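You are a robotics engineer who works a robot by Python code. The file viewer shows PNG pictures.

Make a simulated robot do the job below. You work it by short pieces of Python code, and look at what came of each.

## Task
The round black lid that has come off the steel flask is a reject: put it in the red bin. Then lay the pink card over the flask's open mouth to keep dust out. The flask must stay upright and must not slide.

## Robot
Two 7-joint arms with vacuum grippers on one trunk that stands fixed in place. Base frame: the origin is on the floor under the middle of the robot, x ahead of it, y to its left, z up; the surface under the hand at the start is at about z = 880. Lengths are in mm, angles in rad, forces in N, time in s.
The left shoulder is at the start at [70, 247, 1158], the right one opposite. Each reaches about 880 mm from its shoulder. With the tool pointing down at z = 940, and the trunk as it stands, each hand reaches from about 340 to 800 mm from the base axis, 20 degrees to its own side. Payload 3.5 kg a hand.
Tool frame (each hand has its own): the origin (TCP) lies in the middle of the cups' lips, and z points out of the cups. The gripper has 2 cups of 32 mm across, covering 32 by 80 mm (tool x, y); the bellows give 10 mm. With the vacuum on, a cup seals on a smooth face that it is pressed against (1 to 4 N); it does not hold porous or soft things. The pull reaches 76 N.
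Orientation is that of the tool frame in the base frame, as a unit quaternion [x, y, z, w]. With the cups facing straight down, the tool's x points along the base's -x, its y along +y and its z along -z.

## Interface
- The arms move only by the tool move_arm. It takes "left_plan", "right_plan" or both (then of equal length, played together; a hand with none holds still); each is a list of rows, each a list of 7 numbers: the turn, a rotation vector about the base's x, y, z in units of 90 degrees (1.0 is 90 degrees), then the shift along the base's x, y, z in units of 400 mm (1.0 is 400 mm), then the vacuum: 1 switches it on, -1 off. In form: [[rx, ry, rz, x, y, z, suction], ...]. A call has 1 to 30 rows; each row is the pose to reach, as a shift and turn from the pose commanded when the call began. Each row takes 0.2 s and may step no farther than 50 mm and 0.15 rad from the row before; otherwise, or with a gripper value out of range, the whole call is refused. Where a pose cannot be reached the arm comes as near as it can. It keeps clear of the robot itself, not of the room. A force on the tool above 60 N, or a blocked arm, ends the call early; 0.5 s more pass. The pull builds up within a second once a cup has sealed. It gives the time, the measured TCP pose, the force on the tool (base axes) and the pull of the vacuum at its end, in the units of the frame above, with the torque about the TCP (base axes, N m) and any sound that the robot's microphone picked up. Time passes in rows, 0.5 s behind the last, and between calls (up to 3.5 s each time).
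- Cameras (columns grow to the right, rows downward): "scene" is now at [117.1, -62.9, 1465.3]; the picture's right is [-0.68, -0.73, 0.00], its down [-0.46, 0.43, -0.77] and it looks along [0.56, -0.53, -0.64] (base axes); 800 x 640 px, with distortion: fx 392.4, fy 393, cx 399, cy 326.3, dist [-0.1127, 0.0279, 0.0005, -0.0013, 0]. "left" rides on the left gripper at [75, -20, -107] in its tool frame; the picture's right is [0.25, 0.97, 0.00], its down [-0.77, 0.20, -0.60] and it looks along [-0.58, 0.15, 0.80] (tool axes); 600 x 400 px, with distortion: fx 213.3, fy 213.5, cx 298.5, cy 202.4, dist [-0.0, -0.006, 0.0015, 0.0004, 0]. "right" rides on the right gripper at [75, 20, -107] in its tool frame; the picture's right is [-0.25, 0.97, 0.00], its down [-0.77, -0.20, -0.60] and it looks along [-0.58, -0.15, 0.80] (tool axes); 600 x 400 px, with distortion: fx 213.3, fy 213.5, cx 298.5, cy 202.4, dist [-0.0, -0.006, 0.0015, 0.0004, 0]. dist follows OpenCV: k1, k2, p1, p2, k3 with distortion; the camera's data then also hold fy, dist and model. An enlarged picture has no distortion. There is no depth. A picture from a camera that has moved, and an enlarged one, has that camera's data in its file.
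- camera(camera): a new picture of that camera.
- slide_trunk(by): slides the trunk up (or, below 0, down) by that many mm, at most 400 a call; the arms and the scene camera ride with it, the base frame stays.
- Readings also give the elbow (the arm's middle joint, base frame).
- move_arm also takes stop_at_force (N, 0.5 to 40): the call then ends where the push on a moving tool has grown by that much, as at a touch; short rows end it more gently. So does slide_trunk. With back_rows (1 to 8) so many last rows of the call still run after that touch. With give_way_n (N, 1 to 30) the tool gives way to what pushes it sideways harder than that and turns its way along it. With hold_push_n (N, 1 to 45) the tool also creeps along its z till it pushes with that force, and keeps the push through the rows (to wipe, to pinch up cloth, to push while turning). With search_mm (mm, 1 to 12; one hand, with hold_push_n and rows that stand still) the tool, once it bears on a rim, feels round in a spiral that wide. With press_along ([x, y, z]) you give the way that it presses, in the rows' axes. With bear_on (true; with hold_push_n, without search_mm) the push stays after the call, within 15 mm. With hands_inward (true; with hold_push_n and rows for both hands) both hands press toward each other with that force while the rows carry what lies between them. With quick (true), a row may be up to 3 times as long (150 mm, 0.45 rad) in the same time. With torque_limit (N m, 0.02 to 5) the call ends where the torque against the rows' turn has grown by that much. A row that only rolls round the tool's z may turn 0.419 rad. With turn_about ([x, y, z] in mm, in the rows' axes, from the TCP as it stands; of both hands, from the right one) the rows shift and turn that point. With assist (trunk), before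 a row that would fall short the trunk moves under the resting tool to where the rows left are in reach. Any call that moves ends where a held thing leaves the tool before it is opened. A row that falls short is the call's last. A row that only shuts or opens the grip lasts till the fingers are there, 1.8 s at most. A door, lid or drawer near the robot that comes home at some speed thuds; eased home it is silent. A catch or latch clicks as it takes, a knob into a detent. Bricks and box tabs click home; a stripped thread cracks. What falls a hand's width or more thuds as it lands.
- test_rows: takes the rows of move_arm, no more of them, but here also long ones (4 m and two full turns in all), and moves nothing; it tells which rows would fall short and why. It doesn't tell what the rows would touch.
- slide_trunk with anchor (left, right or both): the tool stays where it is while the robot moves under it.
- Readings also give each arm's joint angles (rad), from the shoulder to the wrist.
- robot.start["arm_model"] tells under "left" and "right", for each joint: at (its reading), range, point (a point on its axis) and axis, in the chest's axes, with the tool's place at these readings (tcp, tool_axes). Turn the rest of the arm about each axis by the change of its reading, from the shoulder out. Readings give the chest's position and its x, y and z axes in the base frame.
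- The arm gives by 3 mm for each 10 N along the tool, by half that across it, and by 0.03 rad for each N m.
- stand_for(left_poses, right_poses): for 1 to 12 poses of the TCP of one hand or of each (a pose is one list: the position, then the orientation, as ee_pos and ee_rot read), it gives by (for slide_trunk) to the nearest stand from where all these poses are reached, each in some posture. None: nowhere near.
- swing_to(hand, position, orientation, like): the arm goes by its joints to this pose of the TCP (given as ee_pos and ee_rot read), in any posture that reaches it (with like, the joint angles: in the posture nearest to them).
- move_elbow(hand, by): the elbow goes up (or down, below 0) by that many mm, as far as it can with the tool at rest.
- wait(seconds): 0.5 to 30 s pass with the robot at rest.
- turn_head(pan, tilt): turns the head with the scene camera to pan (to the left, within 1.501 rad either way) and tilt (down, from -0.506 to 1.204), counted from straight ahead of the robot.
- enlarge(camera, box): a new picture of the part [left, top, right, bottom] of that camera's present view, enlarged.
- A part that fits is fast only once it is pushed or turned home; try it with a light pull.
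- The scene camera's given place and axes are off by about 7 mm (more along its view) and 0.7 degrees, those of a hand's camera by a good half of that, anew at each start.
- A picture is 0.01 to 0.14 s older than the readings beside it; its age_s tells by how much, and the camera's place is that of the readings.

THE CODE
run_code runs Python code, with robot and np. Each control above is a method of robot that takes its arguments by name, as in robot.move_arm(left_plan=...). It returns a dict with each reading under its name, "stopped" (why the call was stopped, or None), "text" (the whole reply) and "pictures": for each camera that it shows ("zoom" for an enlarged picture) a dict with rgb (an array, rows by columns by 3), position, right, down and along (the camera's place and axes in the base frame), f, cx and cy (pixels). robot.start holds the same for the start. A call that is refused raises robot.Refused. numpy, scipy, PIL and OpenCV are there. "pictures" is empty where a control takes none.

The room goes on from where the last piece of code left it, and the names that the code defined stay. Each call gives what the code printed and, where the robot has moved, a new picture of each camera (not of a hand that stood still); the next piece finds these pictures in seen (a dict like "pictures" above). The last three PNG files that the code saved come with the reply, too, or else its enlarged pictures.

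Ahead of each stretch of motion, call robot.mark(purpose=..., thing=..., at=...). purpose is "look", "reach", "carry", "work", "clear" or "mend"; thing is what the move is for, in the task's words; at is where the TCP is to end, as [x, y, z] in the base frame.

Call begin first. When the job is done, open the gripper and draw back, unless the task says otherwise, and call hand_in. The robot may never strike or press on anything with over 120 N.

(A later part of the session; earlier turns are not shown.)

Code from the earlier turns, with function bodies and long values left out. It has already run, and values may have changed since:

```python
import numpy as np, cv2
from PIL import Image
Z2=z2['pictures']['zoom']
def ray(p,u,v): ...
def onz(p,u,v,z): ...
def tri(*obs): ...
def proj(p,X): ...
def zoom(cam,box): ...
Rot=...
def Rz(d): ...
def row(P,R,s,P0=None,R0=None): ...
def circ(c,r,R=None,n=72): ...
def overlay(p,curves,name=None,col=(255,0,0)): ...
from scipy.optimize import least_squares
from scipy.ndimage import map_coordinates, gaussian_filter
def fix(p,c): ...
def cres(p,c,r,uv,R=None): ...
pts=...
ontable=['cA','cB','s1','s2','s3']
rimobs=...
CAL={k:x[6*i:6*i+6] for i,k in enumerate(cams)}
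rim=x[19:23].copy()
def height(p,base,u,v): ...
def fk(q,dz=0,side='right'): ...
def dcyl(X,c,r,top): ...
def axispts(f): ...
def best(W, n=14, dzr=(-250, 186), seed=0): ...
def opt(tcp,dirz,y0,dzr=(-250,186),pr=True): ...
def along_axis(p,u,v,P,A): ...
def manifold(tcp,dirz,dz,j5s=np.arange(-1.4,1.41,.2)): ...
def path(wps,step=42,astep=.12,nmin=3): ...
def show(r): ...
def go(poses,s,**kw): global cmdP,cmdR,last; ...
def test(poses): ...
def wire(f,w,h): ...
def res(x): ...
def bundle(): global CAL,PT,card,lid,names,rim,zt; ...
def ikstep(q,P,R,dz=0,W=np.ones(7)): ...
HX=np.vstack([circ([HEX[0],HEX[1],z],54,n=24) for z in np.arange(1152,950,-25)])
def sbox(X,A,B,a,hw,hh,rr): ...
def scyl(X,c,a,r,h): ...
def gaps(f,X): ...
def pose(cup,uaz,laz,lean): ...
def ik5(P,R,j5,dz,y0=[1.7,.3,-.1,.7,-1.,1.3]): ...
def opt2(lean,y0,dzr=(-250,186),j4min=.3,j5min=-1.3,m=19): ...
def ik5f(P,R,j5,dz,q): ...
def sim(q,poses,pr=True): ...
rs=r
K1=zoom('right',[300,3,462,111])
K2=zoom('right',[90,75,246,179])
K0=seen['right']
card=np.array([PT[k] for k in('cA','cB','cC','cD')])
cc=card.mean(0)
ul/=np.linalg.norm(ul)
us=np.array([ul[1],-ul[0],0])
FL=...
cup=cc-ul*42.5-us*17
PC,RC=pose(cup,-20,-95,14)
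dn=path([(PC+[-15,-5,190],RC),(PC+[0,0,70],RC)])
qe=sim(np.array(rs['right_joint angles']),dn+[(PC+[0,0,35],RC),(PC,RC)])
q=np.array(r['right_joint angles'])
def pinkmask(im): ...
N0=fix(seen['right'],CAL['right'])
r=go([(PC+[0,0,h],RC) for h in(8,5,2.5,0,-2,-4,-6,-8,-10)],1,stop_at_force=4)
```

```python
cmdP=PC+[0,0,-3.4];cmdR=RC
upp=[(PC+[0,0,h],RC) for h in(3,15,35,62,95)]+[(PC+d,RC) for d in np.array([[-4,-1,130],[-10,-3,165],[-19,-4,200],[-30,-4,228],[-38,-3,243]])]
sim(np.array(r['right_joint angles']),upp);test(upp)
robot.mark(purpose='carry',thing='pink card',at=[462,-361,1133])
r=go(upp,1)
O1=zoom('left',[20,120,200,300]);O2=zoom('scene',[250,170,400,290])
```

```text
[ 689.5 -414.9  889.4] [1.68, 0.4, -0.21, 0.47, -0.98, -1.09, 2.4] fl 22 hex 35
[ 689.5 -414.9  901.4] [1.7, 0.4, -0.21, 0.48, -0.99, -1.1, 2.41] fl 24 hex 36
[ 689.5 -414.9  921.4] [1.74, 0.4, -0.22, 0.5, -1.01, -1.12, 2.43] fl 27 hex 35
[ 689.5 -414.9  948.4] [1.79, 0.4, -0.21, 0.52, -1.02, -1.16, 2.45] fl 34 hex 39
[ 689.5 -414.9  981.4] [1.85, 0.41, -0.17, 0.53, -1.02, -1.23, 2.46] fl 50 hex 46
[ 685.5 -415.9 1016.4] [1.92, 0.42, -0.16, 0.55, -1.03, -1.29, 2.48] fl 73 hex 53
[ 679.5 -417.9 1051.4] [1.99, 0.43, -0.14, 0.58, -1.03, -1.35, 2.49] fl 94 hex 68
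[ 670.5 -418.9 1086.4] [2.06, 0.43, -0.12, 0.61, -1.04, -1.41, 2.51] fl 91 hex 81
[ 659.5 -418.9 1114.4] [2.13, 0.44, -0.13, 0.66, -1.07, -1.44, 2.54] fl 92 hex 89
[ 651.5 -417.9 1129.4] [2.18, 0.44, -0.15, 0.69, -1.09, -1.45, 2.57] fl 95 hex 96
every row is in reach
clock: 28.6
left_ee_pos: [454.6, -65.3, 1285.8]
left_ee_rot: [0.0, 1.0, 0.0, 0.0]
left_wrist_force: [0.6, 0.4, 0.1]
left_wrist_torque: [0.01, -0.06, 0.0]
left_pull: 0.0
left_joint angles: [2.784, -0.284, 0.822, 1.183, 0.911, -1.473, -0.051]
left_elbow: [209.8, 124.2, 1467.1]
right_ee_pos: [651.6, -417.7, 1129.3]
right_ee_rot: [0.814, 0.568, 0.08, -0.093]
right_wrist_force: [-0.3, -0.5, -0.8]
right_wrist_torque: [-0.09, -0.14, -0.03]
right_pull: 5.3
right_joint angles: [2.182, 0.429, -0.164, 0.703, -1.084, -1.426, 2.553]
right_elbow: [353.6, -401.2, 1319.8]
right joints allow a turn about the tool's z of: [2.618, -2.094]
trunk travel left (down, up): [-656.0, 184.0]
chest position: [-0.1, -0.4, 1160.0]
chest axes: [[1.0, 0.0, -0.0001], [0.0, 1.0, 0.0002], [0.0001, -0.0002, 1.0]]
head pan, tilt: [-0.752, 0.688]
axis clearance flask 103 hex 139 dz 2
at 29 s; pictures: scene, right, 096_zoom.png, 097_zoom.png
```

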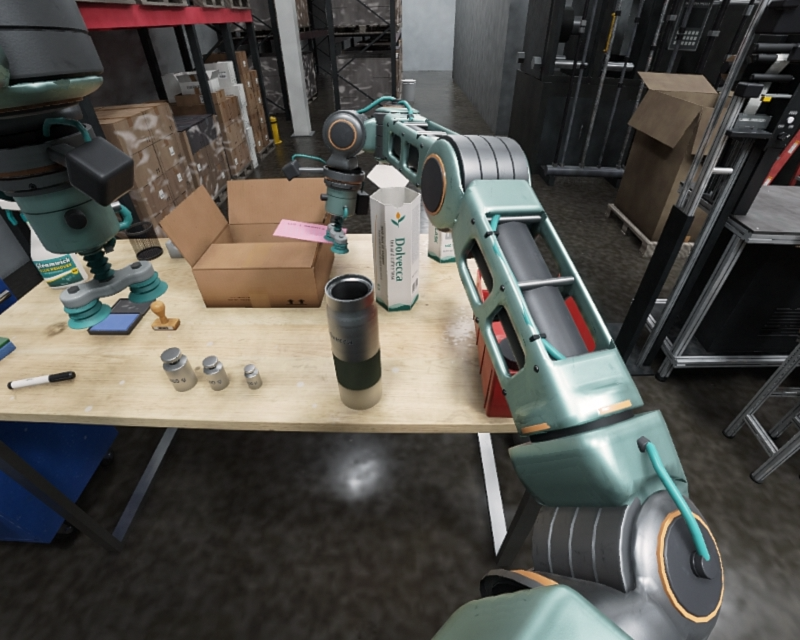

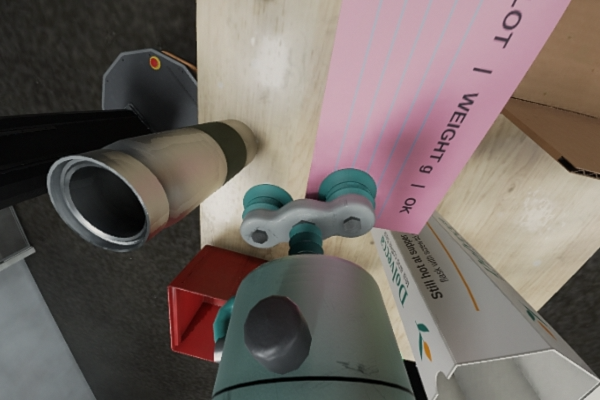

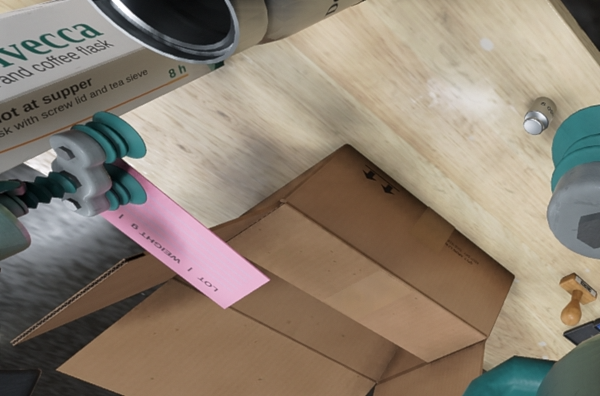

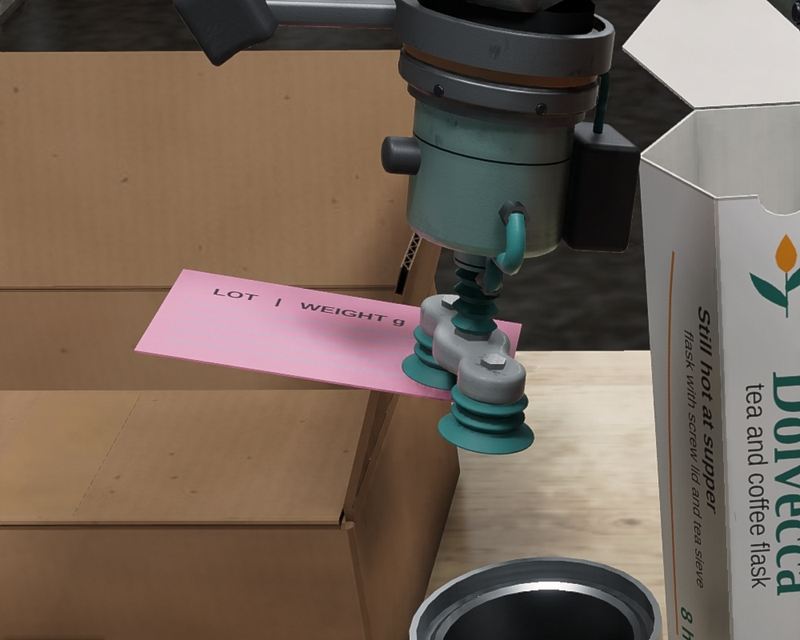

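```python
rh=r;O0=seen['right']
def edgepts(p,lines,half=6):
    a=p['rgb'].astype(float);g=gaussian_filter((a[...,0]+a[...,2])/2-a[...,1],.7);out=[]
    for A,B,n in lines:
        A=np.array(A,float);B=np.array(B,float);t=(B-A)/np.linalg.norm(B-A);nn=np.array([-t[1],t[0]]);L=[]
        for s in np.linspace(0,1,n):
            o=np.arange(-half,half+.01,.25);X=A+s*(B-A)+o[:,None]*nn;v=map_coordinates(g,[X[:,1],X[:,0]],order=3,mode='nearest')
            L.append(X[np.argmax(np.abs(np.gradient(v)))])
        out.append(np.array(L))
    return out
E=edgepts(O0,[((339,10),(309,175),8),((562,12),(428,219),8),((382,228),(412,233),3)],4)
print(E)
print('size on table',np.linalg.norm(card-np.roll(card,1,0),axis=1))
CW,CHh=63.5,37.6
LOC=np.array([[CW,CHh,0],[CW,-CHh,0],[-CW,-CHh,0],[-CW,CHh,0]])  # A B C D ; x=ul, y=-us
def eres(p,A,B,uv):
    o=np.array(p['position']);n=np.cross(A-o,B-o);n/=np.linalg.norm(n)
    return [ray(p,u,v)[1]@n*p['f'] for u,v in uv]
Ph=np.array(rh['right_ee_pos']);Rh=Rot.from_quat(rh['right_ee_rot'])
def cr(y):
    X=Rot.from_rotvec(y[3:6]).apply(LOC)+y[:3];p=fix(O0,CAL['right'])
    r=eres(p,X[0],X[3],E[0])+eres(p,X[1],X[2],E[1])+eres(p,X[2],X[3],E[2])
    r+=list(((proj(fix(O2,CAL['scene']),X[:3])-[(135,348),(184,269),(522,323)]+y[6:8])/1).ravel())
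    r+=list(((proj(fix(O1,CAL['left']),X[:2])-[(270,280),(225,309)]+y[8:10])/1).ravel())
    r+=list(y[6:10]/3)
    return np.array(r)
sc=least_squares(cr,np.r_[715,-406,1135,0,0,np.radians(45),0,0,0,0]);print(sc.fun)
Cc=sc.x[:3];Cr=Rot.from_rotvec(sc.x[3:6])
ch=Rh.inv().apply(Cc-Ph);Rch=Rh.inv()*Cr
print('centre',Cc,'normal',Cr.apply([0,0,1]).round(3).tolist(),'in tool',ch,Rch.apply([0,0,1]).round(3).tolist(),'cup over card',Cr.inv().apply(Ph+Rh.apply([0,24,0])-Cc))
```

```text
[array([[339.5,  10.1],
       [335. ,  33.6],
       [330.4,  57.1],
       [326.4,  80.8],
       [321.6, 104.2],
       [317.3, 127.8],
       [313. , 151.4],
       [308.5, 174.9]]), array([[563.3,  12.8],
       [544.7,  42.8],
       [525.8,  72.5],
       [506.7, 102.1],
       [486.9, 131.2],
       [467.3, 160.5],
       [447.6, 189.7],
       [428. , 219. ]]), array([[382. , 228.2],
       [397. , 230.7],
       [412. , 233.2]])]
size on table [126.8  75.3 127.4  75.3]
[ 0.1  0.2  0.3 -0.1  0.3  0.1  0.   0.1 -0.4 -0.3 -0.3 -0.4 -0.1 -0.
  0.1  0.   0.5  0.4  0.2 -0.2  0.3 -0.2 -0.7  0.   0.3 -0.2  0.4  0.2
 -0.3  1.2  0.2 -0.  -0.3]
centre [ 715.4 -407.6 1137.8] normal [-0.086, -0.182, 0.98] in tool [33.  56.  -4.2] [0.036, -0.078, -0.996] cup over card [-42.8  17.2  -2.9]
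at 29 s; pictures: none, as the robot has not moved
```

```python
n=Cr.apply([0,0,1]);axv=np.cross(n,[0,0,1]);Rfix=Rot.from_rotvec(axv/np.linalg.norm(axv)*np.arccos(n[2]))
RT=Rfix*RC  # commanded; measured stays off by the same small amount
PT_=np.r_[rim[:2],1130.8]-Rfix.apply(Cc-Ph);print(PT_)
pp=path([([605,-403,1168],Rot.from_rotvec(Rfix.as_rotvec()*.4)*RC),(PT_+[40,-12,36],RT),(PT_+[0,0,12],RT)],step=30)
sim(np.array(rh['right_joint angles']),pp);test(pp)
for P_,R_ in pp:
    X=np.vstack([circ(P_+R_.apply([0,s*24,0]),16,R_) for s in(-1,1)]+[P_+R_.apply(ch+Rch.apply(LOC[i]+t*(LOC[i-1]-LOC[i]))) for i in range(4) for t in np.linspace(0,1,12)]);print(round(dcyl(X,rim,38,1130).min()),end=' ')
    assert dcyl(X,rim,38,1130).min()>6
robot.mark(purpose='carry',thing='pink card',at=[float(v) for v in PT_])
r=go(pp,1)
U1=zoom('left',[0,50,165,160]);U2=zoom('scene',[290,230,425,338])
```

```text
[ 461.4 -360.2 1129.8]
[ 643.4 -415.3 1139.6] [2.22, 0.42, -0.19, 0.74, -1.11, -1.43, 2.58] fl 96 hex 104
[ 626.3 -409.7 1158.3] [2.3, 0.38, -0.27, 0.82, -1.18, -1.41, 2.63] fl 102 hex 123
[ 602.7 -402.3 1168. ] [2.37, 0.29, -0.45, 0.93, -1.3, -1.3, 2.68] fl 103 hex 144
[ 575.6 -394.1 1167.8] [2.41, 0.14, -0.68, 1.1, -1.38, -1.13, 2.63] fl 100 hex 163
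[ 546.1 -385.4 1167.3] [2.45, 0.0, -0.84, 1.29, -1.4, -1.01, 2.53] fl 97 hex 185
[ 516.9 -376.8 1166.5] [2.47, -0.12, -0.95, 1.45, -1.39, -0.95, 2.42] fl 94 hex 208
[ 490.4 -368.9 1163. ] [2.48, -0.21, -1.03, 1.6, -1.38, -0.91, 2.32] fl 89 hex 229
[ 470.9 -363.  1149.7] [2.47, -0.28, -1.08, 1.72, -1.36, -0.87, 2.23] fl 76 hex 242
[ 461.4 -360.2 1141.8] [2.47, -0.31, -1.1, 1.78, -1.35, -0.84, 2.18] fl 68 hex 249
every row is in reach
59 51 45 40 38 34 30 16 9 clock: 30.9
left_ee_pos: [454.5, -65.3, 1285.9]
left_ee_rot: [0.0, 1.0, 0.0, 0.0]
left_wrist_force: [0.7, 0.1, -0.8]
left_wrist_torque: [0.0, -0.01, 0.01]
left_pull: 0.1
left_joint angles: [2.784, -0.286, 0.822, 1.183, 0.911, -1.475, -0.051]
left_elbow: [209.8, 124.2, 1467.1]
right_ee_pos: [459.4, -360.2, 1141.1]
right_ee_rot: [0.819, 0.572, -0.008, -0.04]
right_wrist_force: [0.1, -0.6, 0.4]
right_wrist_torque: [-0.07, -0.11, 0.01]
right_pull: 5.4
right_joint angles: [2.571, -0.265, -0.937, 1.819, -1.138, -0.904, 2.1]
right_elbow: [273.6, -175.5, 1446.3]
right joints allow a turn about the tool's z of: [1.047, -0.524]
trunk travel left (down, up): [-656.0, 184.0]
chest position: [-0.2, -0.4, 1159.8]
chest axes: [[1.0, 0.0, 0.0], [0.0, 1.0, 0.0001], [0.0, -0.0001, 1.0]]
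head pan, tilt: [-0.752, 0.688]
axis clearance flask 27 hex 292 dz 2
at 31 s; pictures: scene, right, 101_zoom.png, 102_zoom.png
```

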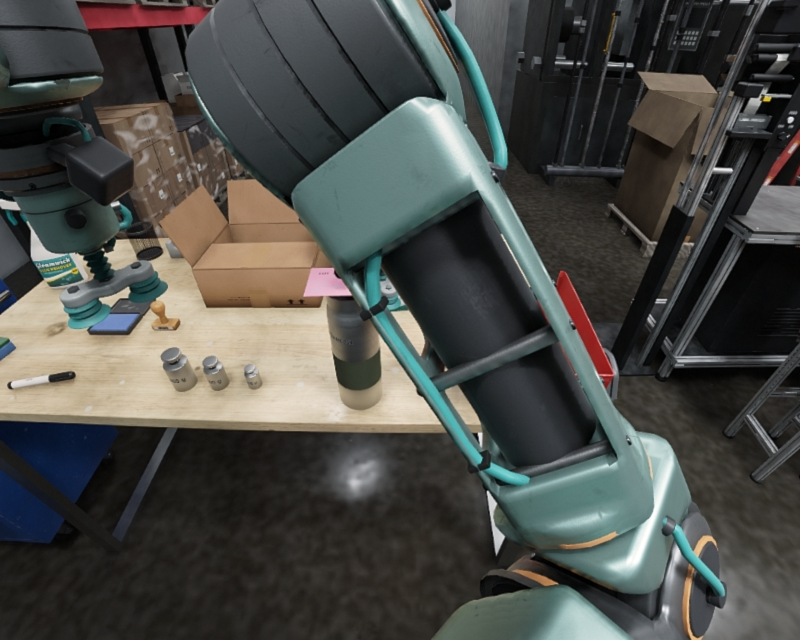

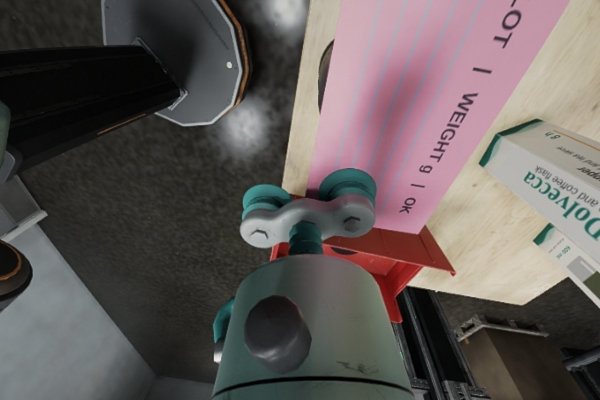

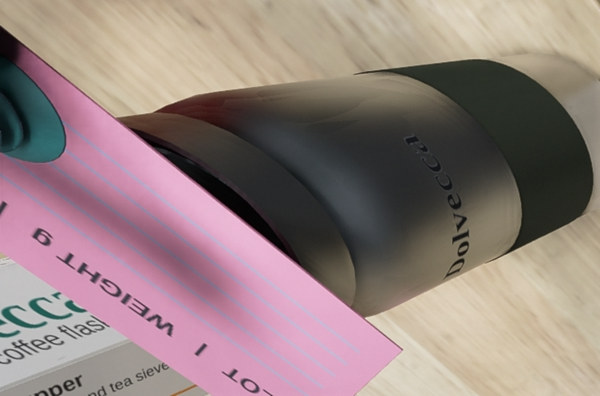

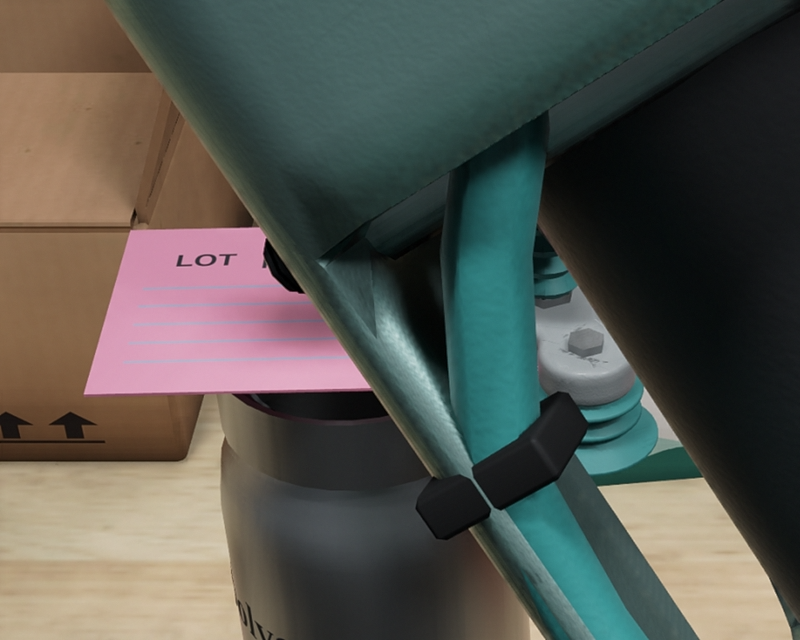

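```python
ru=r;Pu=np.array(ru['right_ee_pos']);Ru=Rot.from_quat(ru['right_ee_rot']);U0=seen['right']
U3=zoom('right',[270,20,420,120]);U4=zoom('left',[0,90,165,200])
def outline(X): return np.vstack([X[i]+np.linspace(0,1,30)[:,None]*(X[i-1]-X[i]) for i in range(4)])
Xp=Pu+Ru.apply(ch+Rch.apply(LOC));print(Xp,Xp.mean(0))
cur=[outline(Xp),circ(rim[:3],rim[3])]
overlay(fix(U2,CAL['scene']),cur,'o1.png',(0,255,0))
Image.fromarray(overlay(fix(U1,CAL['left']),cur,None,(0,255,0))).resize((1200,792)).save('o2.png')
Image.fromarray(np.hstack([overlay(fix(U3,CAL['right']),cur,None,(0,255,0)),overlay(fix(U4,CAL['left']),cur,None,(0,255,0))])).save('o3.png')
print(edgepts(U0,[((339,10),(309,175),3),((562,12),(428,219),3),((382,228),(412,233),2)],4))
```

```text
[[ 538.8 -276.4 1141.9]
 [ 594.1 -327.3 1142.2]
 [ 508.1 -420.8 1142.4]
 [ 452.8 -369.9 1142.1]] [ 523.5 -348.6 1142.2]
[array([[339.5,  10.1],
       [323. ,  92.3],
       [308.5, 174.9]]), array([[562.4,  12.3],
       [496.3, 116.3],
       [427.8, 218.9]]), array([[381.9, 228.5],
       [411.9, 233.7]])]
at 31 s; pictures: o1.png, o2.png, o3.png
```

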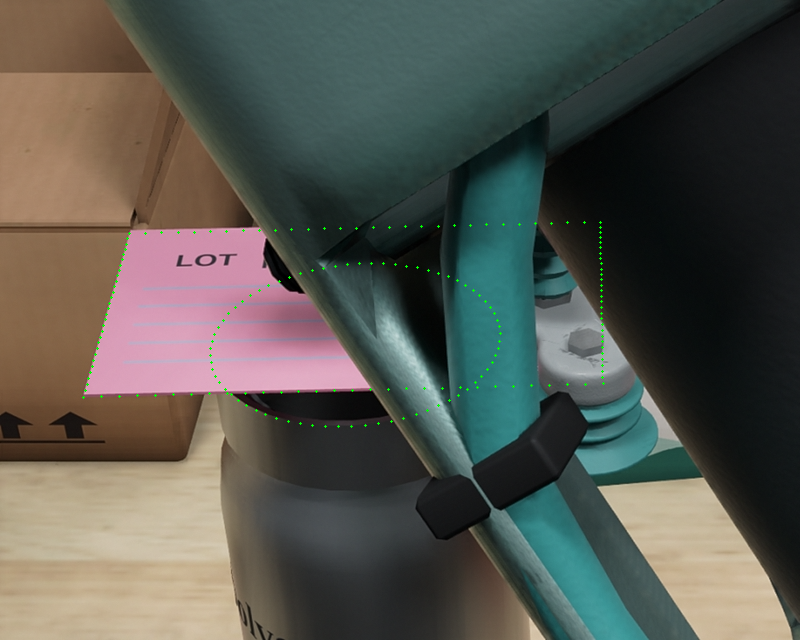

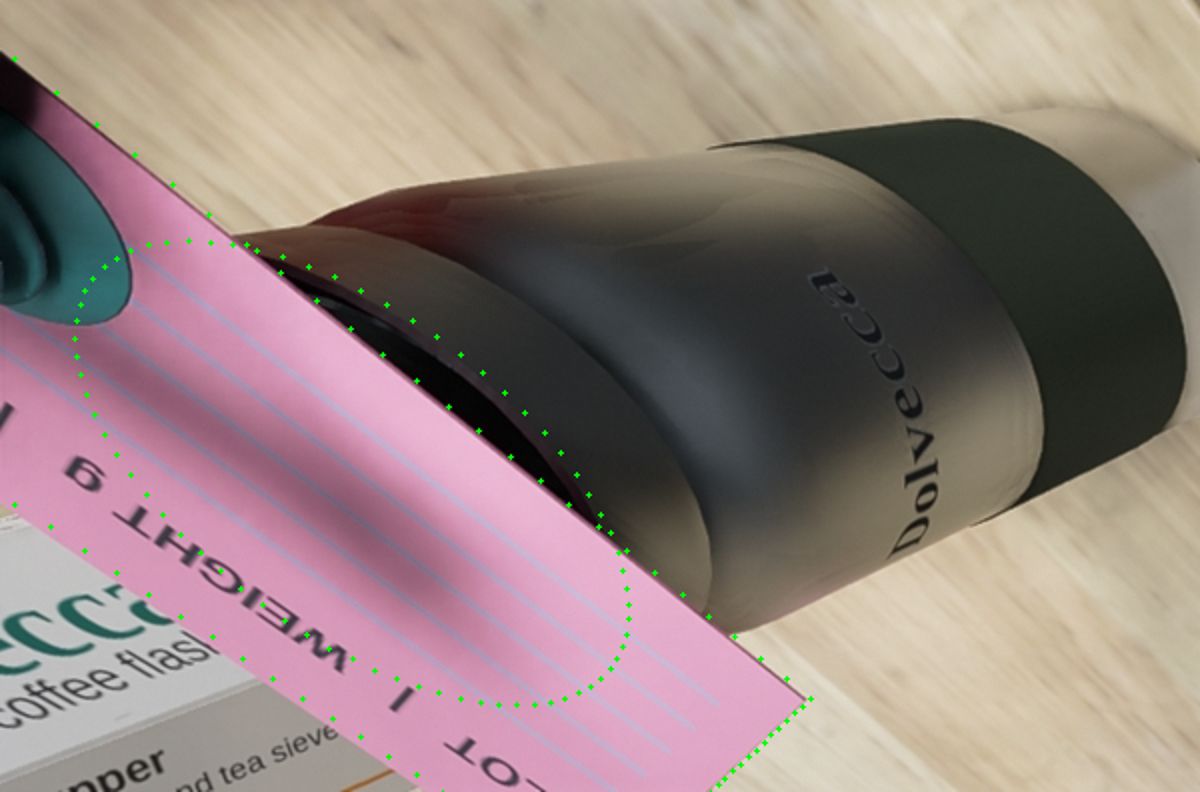

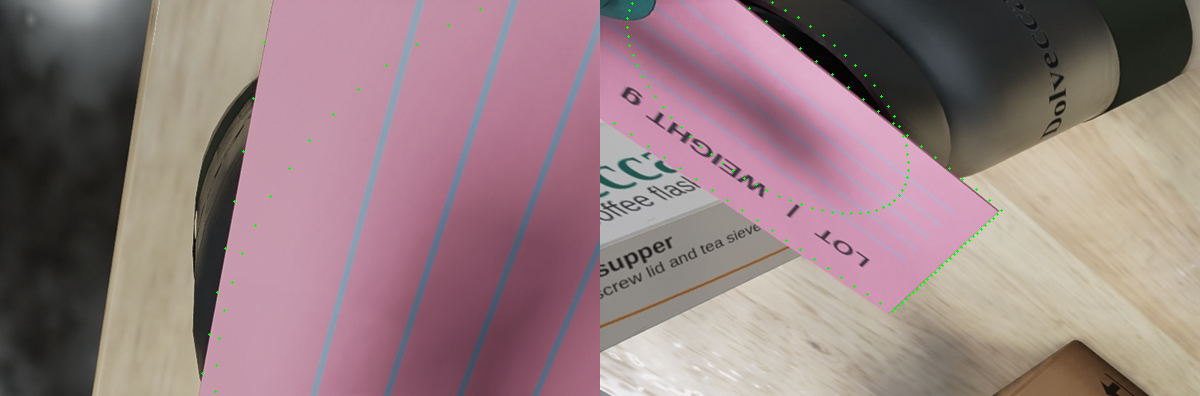

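```python
b0=cmdP.copy()
robot.mark(purpose='carry',thing='pink card',at=[461.5,-360.7,1130.3])
r=go([(b0+np.array([1.6*a,-.5*a,-h]),RT) for a,h in[(.5,3),(.9,6),(1,8.3),(1,9.8),(1,10.8)]],1,stop_at_force=2.5)
Pu=np.array(r['right_ee_pos']);Ru=Rot.from_quat(r['right_ee_rot'])
Xp=Pu+Ru.apply(ch+Rch.apply(LOC));print(Xp,Xp.mean(0))
U1=zoom('left',[0,50,135,140]);U2=zoom('scene',[290,230,425,338]);U3=zoom('right',[270,20,435,130])
```

```text
clock: 32.5
left_ee_pos: [454.7, -65.3, 1285.8]
left_ee_rot: [0.0, 1.0, 0.0, 0.0]
left_wrist_force: [1.4, -0.5, 0.6]
left_wrist_torque: [0.0, -0.06, -0.01]
left_pull: 0.1
left_joint angles: [2.784, -0.286, 0.822, 1.183, 0.911, -1.475, -0.051]
left_elbow: [209.8, 124.2, 1467.1]
right_ee_pos: [463.3, -361.8, 1132.2]
right_ee_rot: [0.819, 0.572, -0.008, -0.041]
right_wrist_force: [0.5, -0.9, 0.1]
right_wrist_torque: [-0.04, -0.16, -0.02]
right_pull: 5.0
right_joint angles: [2.55, -0.264, -0.934, 1.824, -1.122, -0.881, 2.087]
right_elbow: [283.3, -177.0, 1441.0]
right joints allow a turn about the tool's z of: [1.047, -0.524]
trunk travel left (down, up): [-656.0, 184.0]
chest position: [0.0, -0.4, 1159.8]
chest axes: [[1.0, 0.0, -0.0002], [0.0, 1.0, 0.0002], [0.0002, -0.0002, 1.0]]
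head pan, tilt: [-0.752, 0.688]
stopped in row 5 (right hand): the force on the tool changed by as much as was asked; the commanded pose now lies on the row's line, as far along as the tool got
axis clearance flask 22 hex 288 dz 2
[[ 542.7 -278.  1133. ]
 [ 598.1 -328.9 1133.2]
 [ 512.  -422.4 1133.4]
 [ 456.7 -371.5 1133.2]] [ 527.4 -350.2 1133.2]
at 33 s; pictures: scene, right, 107_zoom.png, 108_zoom.png, 109_zoom.png
```

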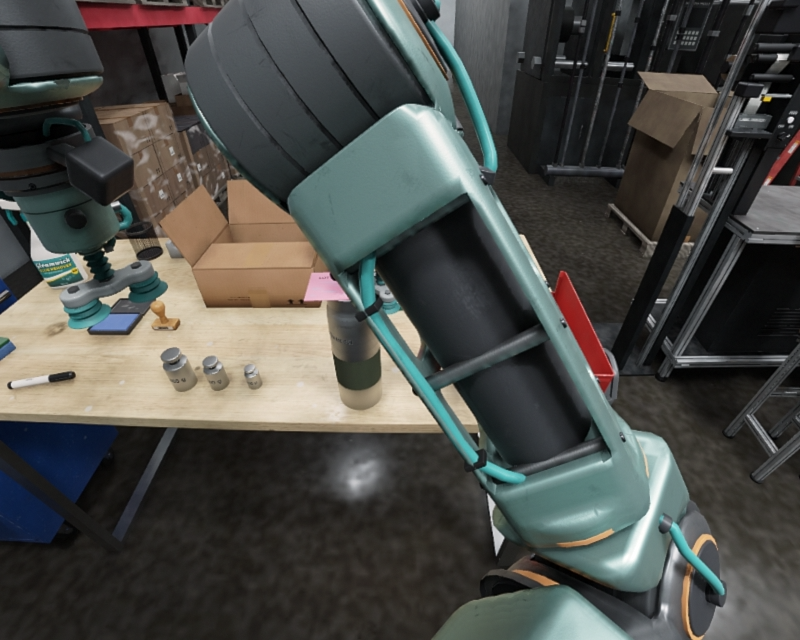

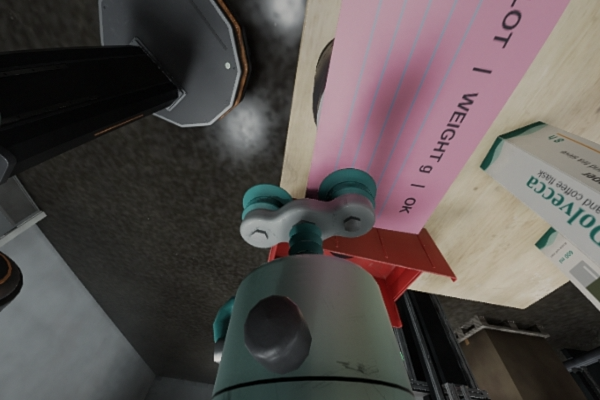

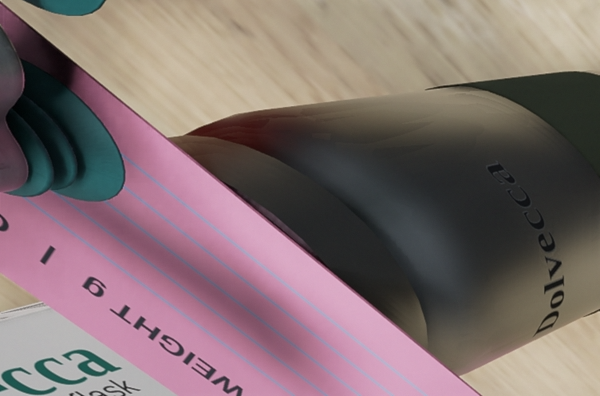

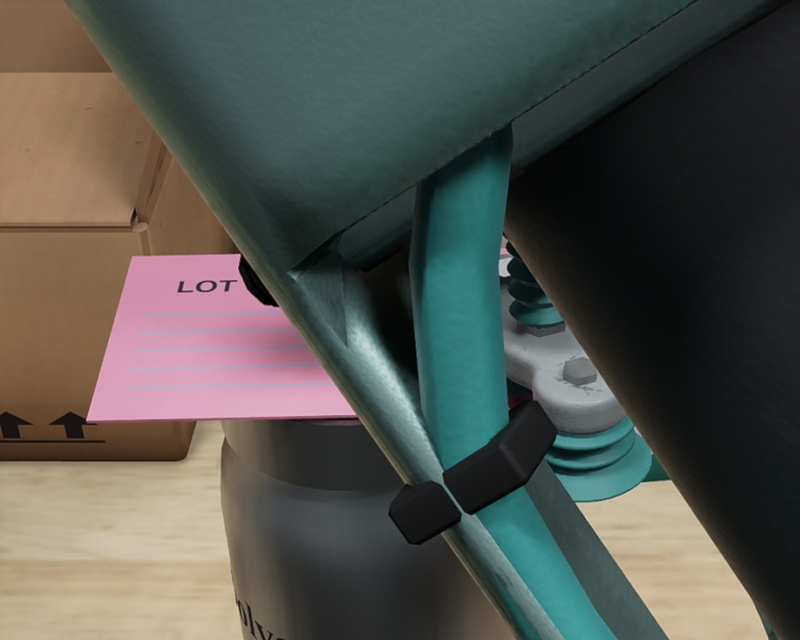

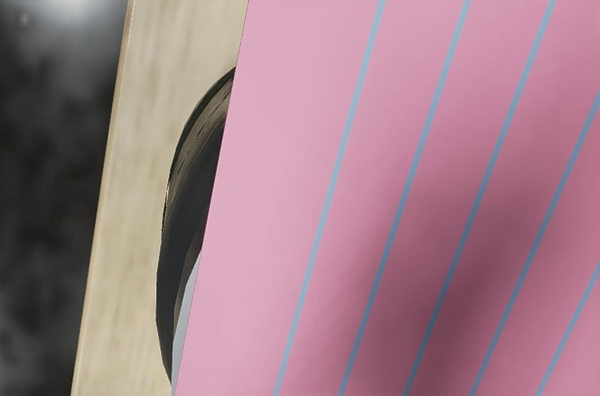

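```python
cmdR=RT;b0=cmdP.copy();d=-1.9*us
robot.mark(purpose='carry',thing='pink card',at=[float(v) for v in b0+d])
r=go([(b0+.3*d+[0,0,1.0],RT),(b0+d+[0,0,1.0],RT),(b0+d+[0,0,.2],RT)],1)
Pu=np.array(r['right_ee_pos']);Ru=Rot.from_quat(r['right_ee_rot'])
Xp=Pu+Ru.apply(ch+Rch.apply(LOC));print(Xp.mean(0),(Xp.mean(0)-rim[:3])@us)
U1=zoom('left',[0,50,135,140]);U2=zoom('scene',[290,230,425,338]);U3=zoom('right',[270,45,435,155])
```

```text
clock: 33.4
left_ee_pos: [454.7, -65.3, 1285.8]
left_ee_rot: [0.0, 1.0, 0.0, 0.0]
left_wrist_force: [0.4, 0.6, 0.2]
left_wrist_torque: [0.01, 0.0, 0.02]
left_pull: 0.0
left_joint angles: [2.786, -0.286, 0.822, 1.183, 0.911, -1.475, -0.051]
left_elbow: [209.8, 124.2, 1467.1]
right_ee_pos: [461.6, -359.9, 1132.5]
right_ee_rot: [0.82, 0.57, -0.009, -0.043]
right_wrist_force: [0.5, -0.1, 1.0]
right_wrist_torque: [-0.08, -0.12, -0.03]
right_pull: 5.9
right_joint angles: [2.555, -0.271, -0.934, 1.834, -1.122, -0.88, 2.084]
right_elbow: [278.6, -176.7, 1443.7]
right joints allow a turn about the tool's z of: [1.047, -0.349]
trunk travel left (down, up): [-656.0, 184.0]
chest position: [0.0, -0.4, 1159.8]
chest axes: [[1.0, 0.0, -0.0002], [0.0, 1.0, 0.0001], [0.0002, -0.0001, 1.0]]
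head pan, tilt: [-0.752, 0.688]
axis clearance flask 23 hex 291 dz 2
[ 525.7 -348.6 1133.3] -0.3230893570010746
at 33 s; pictures: scene, 112_zoom.png, 113_zoom.png, 114_zoom.png
```

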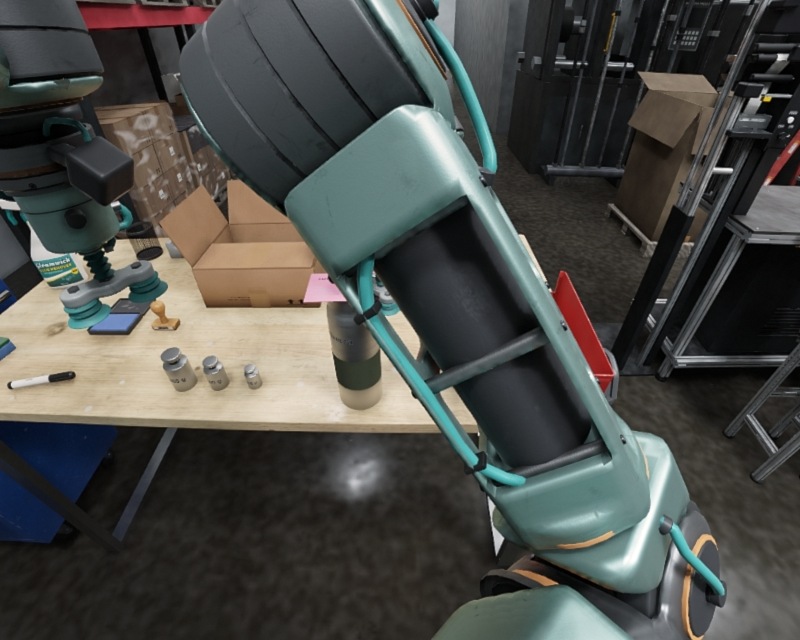

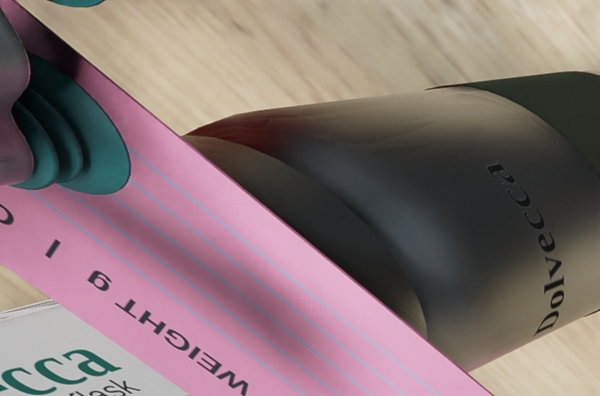

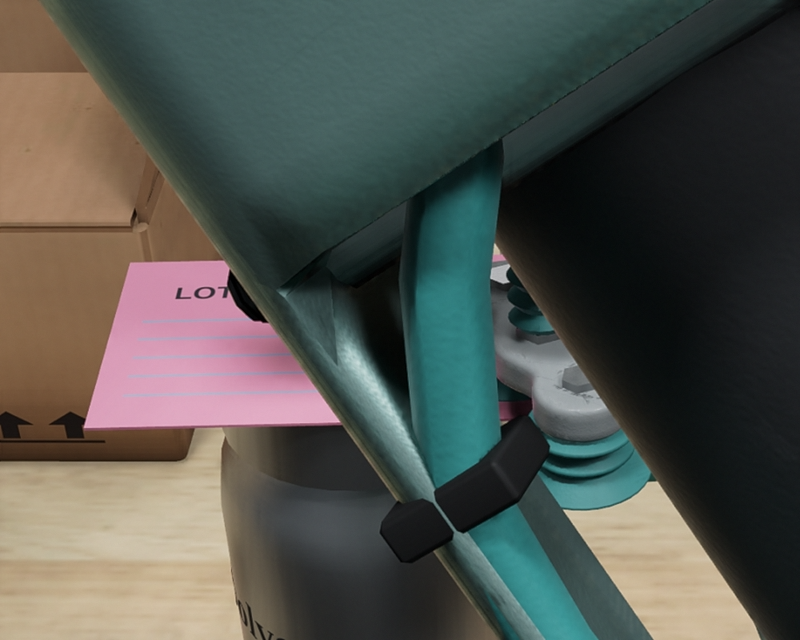

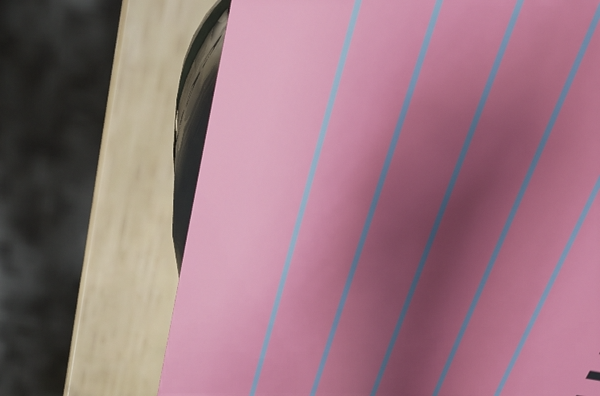

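```python
b0=cmdP.copy();PE=np.array([425,-490,1255.])
cmdP=b0+[0,0,12];tail=path([(b0+[-3,-12,60],RT),(PE,RT)],step=38);cmdP=b0
pp=[(b0,RT)]*3+[(b0+[0,0,3],RT),(b0+[0,0,12],RT)]+tail
sim(np.array(r['right_joint angles']),pp[4:]);test(pp)
robot.mark(purpose='clear',thing='pink card',at=PE.tolist())
r=go(pp,-1)
V1=zoom('left',[0,40,190,167]);V2=zoom('scene',[260,250,460,410]);V3=zoom('right',[250,0,550,200])
```

```text
[ 461.9 -360.5 1144.4] [2.58, -0.25, -0.93, 1.8, -1.14, -0.92, 2.12] fl 71 hex 249
[ 461.5 -362.4 1159.7] [2.61, -0.24, -0.92, 1.77, -1.16, -0.96, 2.15] fl 86 hex 251
[ 459.6 -369.8 1186.5] [2.65, -0.2, -0.91, 1.71, -1.19, -1.04, 2.2] fl 113 hex 256
[ 455.7 -384.6 1209.6] [2.69, -0.14, -0.91, 1.65, -1.21, -1.11, 2.23] fl 137 hex 258
[ 448.9 -408.5 1229.8] [2.72, -0.08, -0.91, 1.59, -1.23, -1.18, 2.25] fl 160 hex 258
[ 439.4 -440.9 1245.5] [2.74, 0.01, -0.93, 1.52, -1.25, -1.26, 2.24] fl 181 hex 257
[ 430.2 -472.5 1253.2] [2.76, 0.08, -0.95, 1.46, -1.25, -1.3, 2.22] fl 199 hex 256
[ 425. -490. 1255.] [2.76, 0.11, -0.97, 1.42, -1.26, -1.33, 2.2] fl 208 hex 255
every row is in reach
clock: 36.7
left_ee_pos: [454.7, -65.3, 1285.9]
left_ee_rot: [0.0, 1.0, 0.0, 0.0]
left_wrist_force: [-0.3, -0.1, 0.4]
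left_wrist_torque: [0.01, 0.03, 0.02]
left_pull: 0.0
left_joint angles: [2.786, -0.286, 0.822, 1.183, 0.911, -1.475, -0.051]
left_elbow: [209.8, 124.2, 1467.1]
right_ee_pos: [426.0, -489.7, 1254.4]
right_ee_rot: [0.82, 0.57, -0.007, -0.043]
right_wrist_force: [-0.8, -0.3, 0.6]
right_wrist_torque: [-0.01, 0.0, -0.01]
right_pull: 0.0
right_joint angles: [2.775, 0.105, -0.948, 1.452, -1.175, -1.328, 2.136]
right_elbow: [214.6, -307.2, 1484.0]
right joints allow a turn about the tool's z of: [2.618, -5.236]
trunk travel left (down, up): [-656.0, 184.0]
chest position: [0.0, -0.4, 1159.7]
chest axes: [[1.0, 0.0, -0.0002], [0.0, 1.0, 0.0001], [0.0002, -0.0001, 1.0]]
head pan, tilt: [-0.752, 0.688]
axis clearance flask 181 hex 268 dz 2
at 37 s; pictures: scene, right, 118_zoom.png, 119_zoom.png, 120_zoom.png
```

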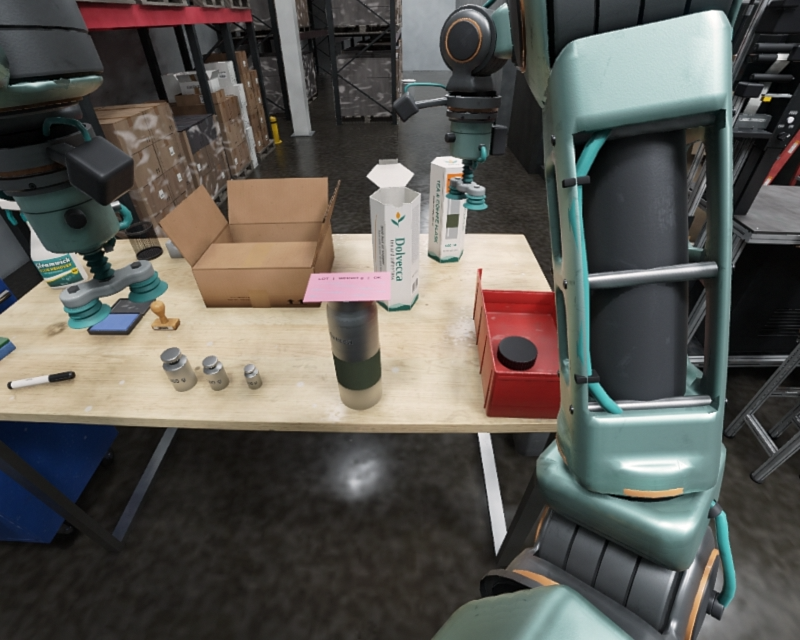

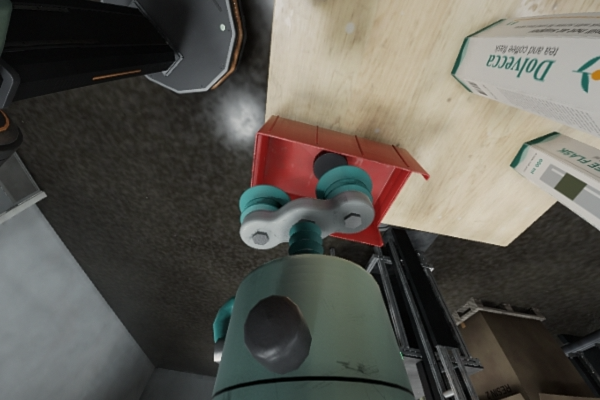

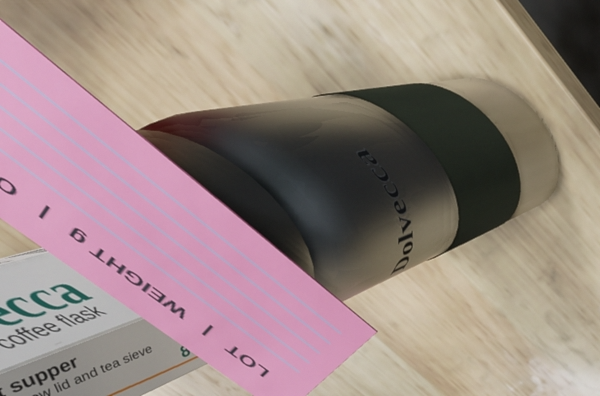

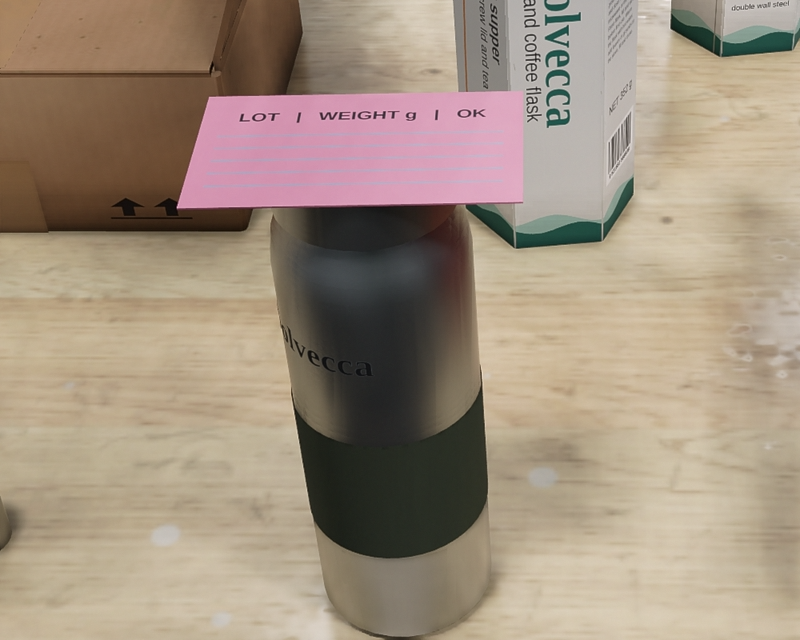

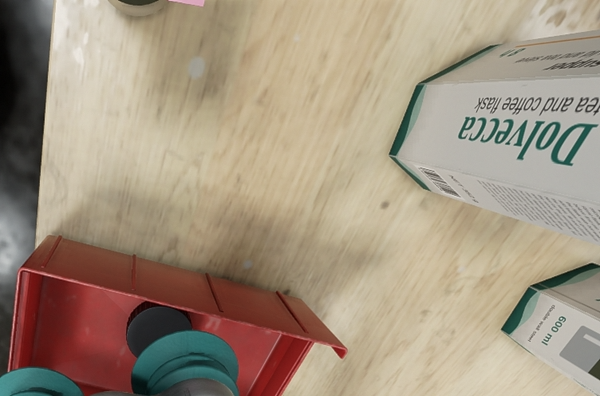

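```python
p=fix(V2,CAL['scene']);X=np.array([onz(p,*uv,1131) for uv in[(177,207),(209,96),(524,91),(524,202)]])
print(X.mean(0)-rim[:3],np.linalg.norm(X-np.roll(X,1,0),axis=1))
```

```text
[1.2 0.2 1.2] [128.1  76.3 128.2  76.7]
at 37 s; pictures: none, as the robot has not moved
```

Request:
hand_in()

```text
Handed in.
```

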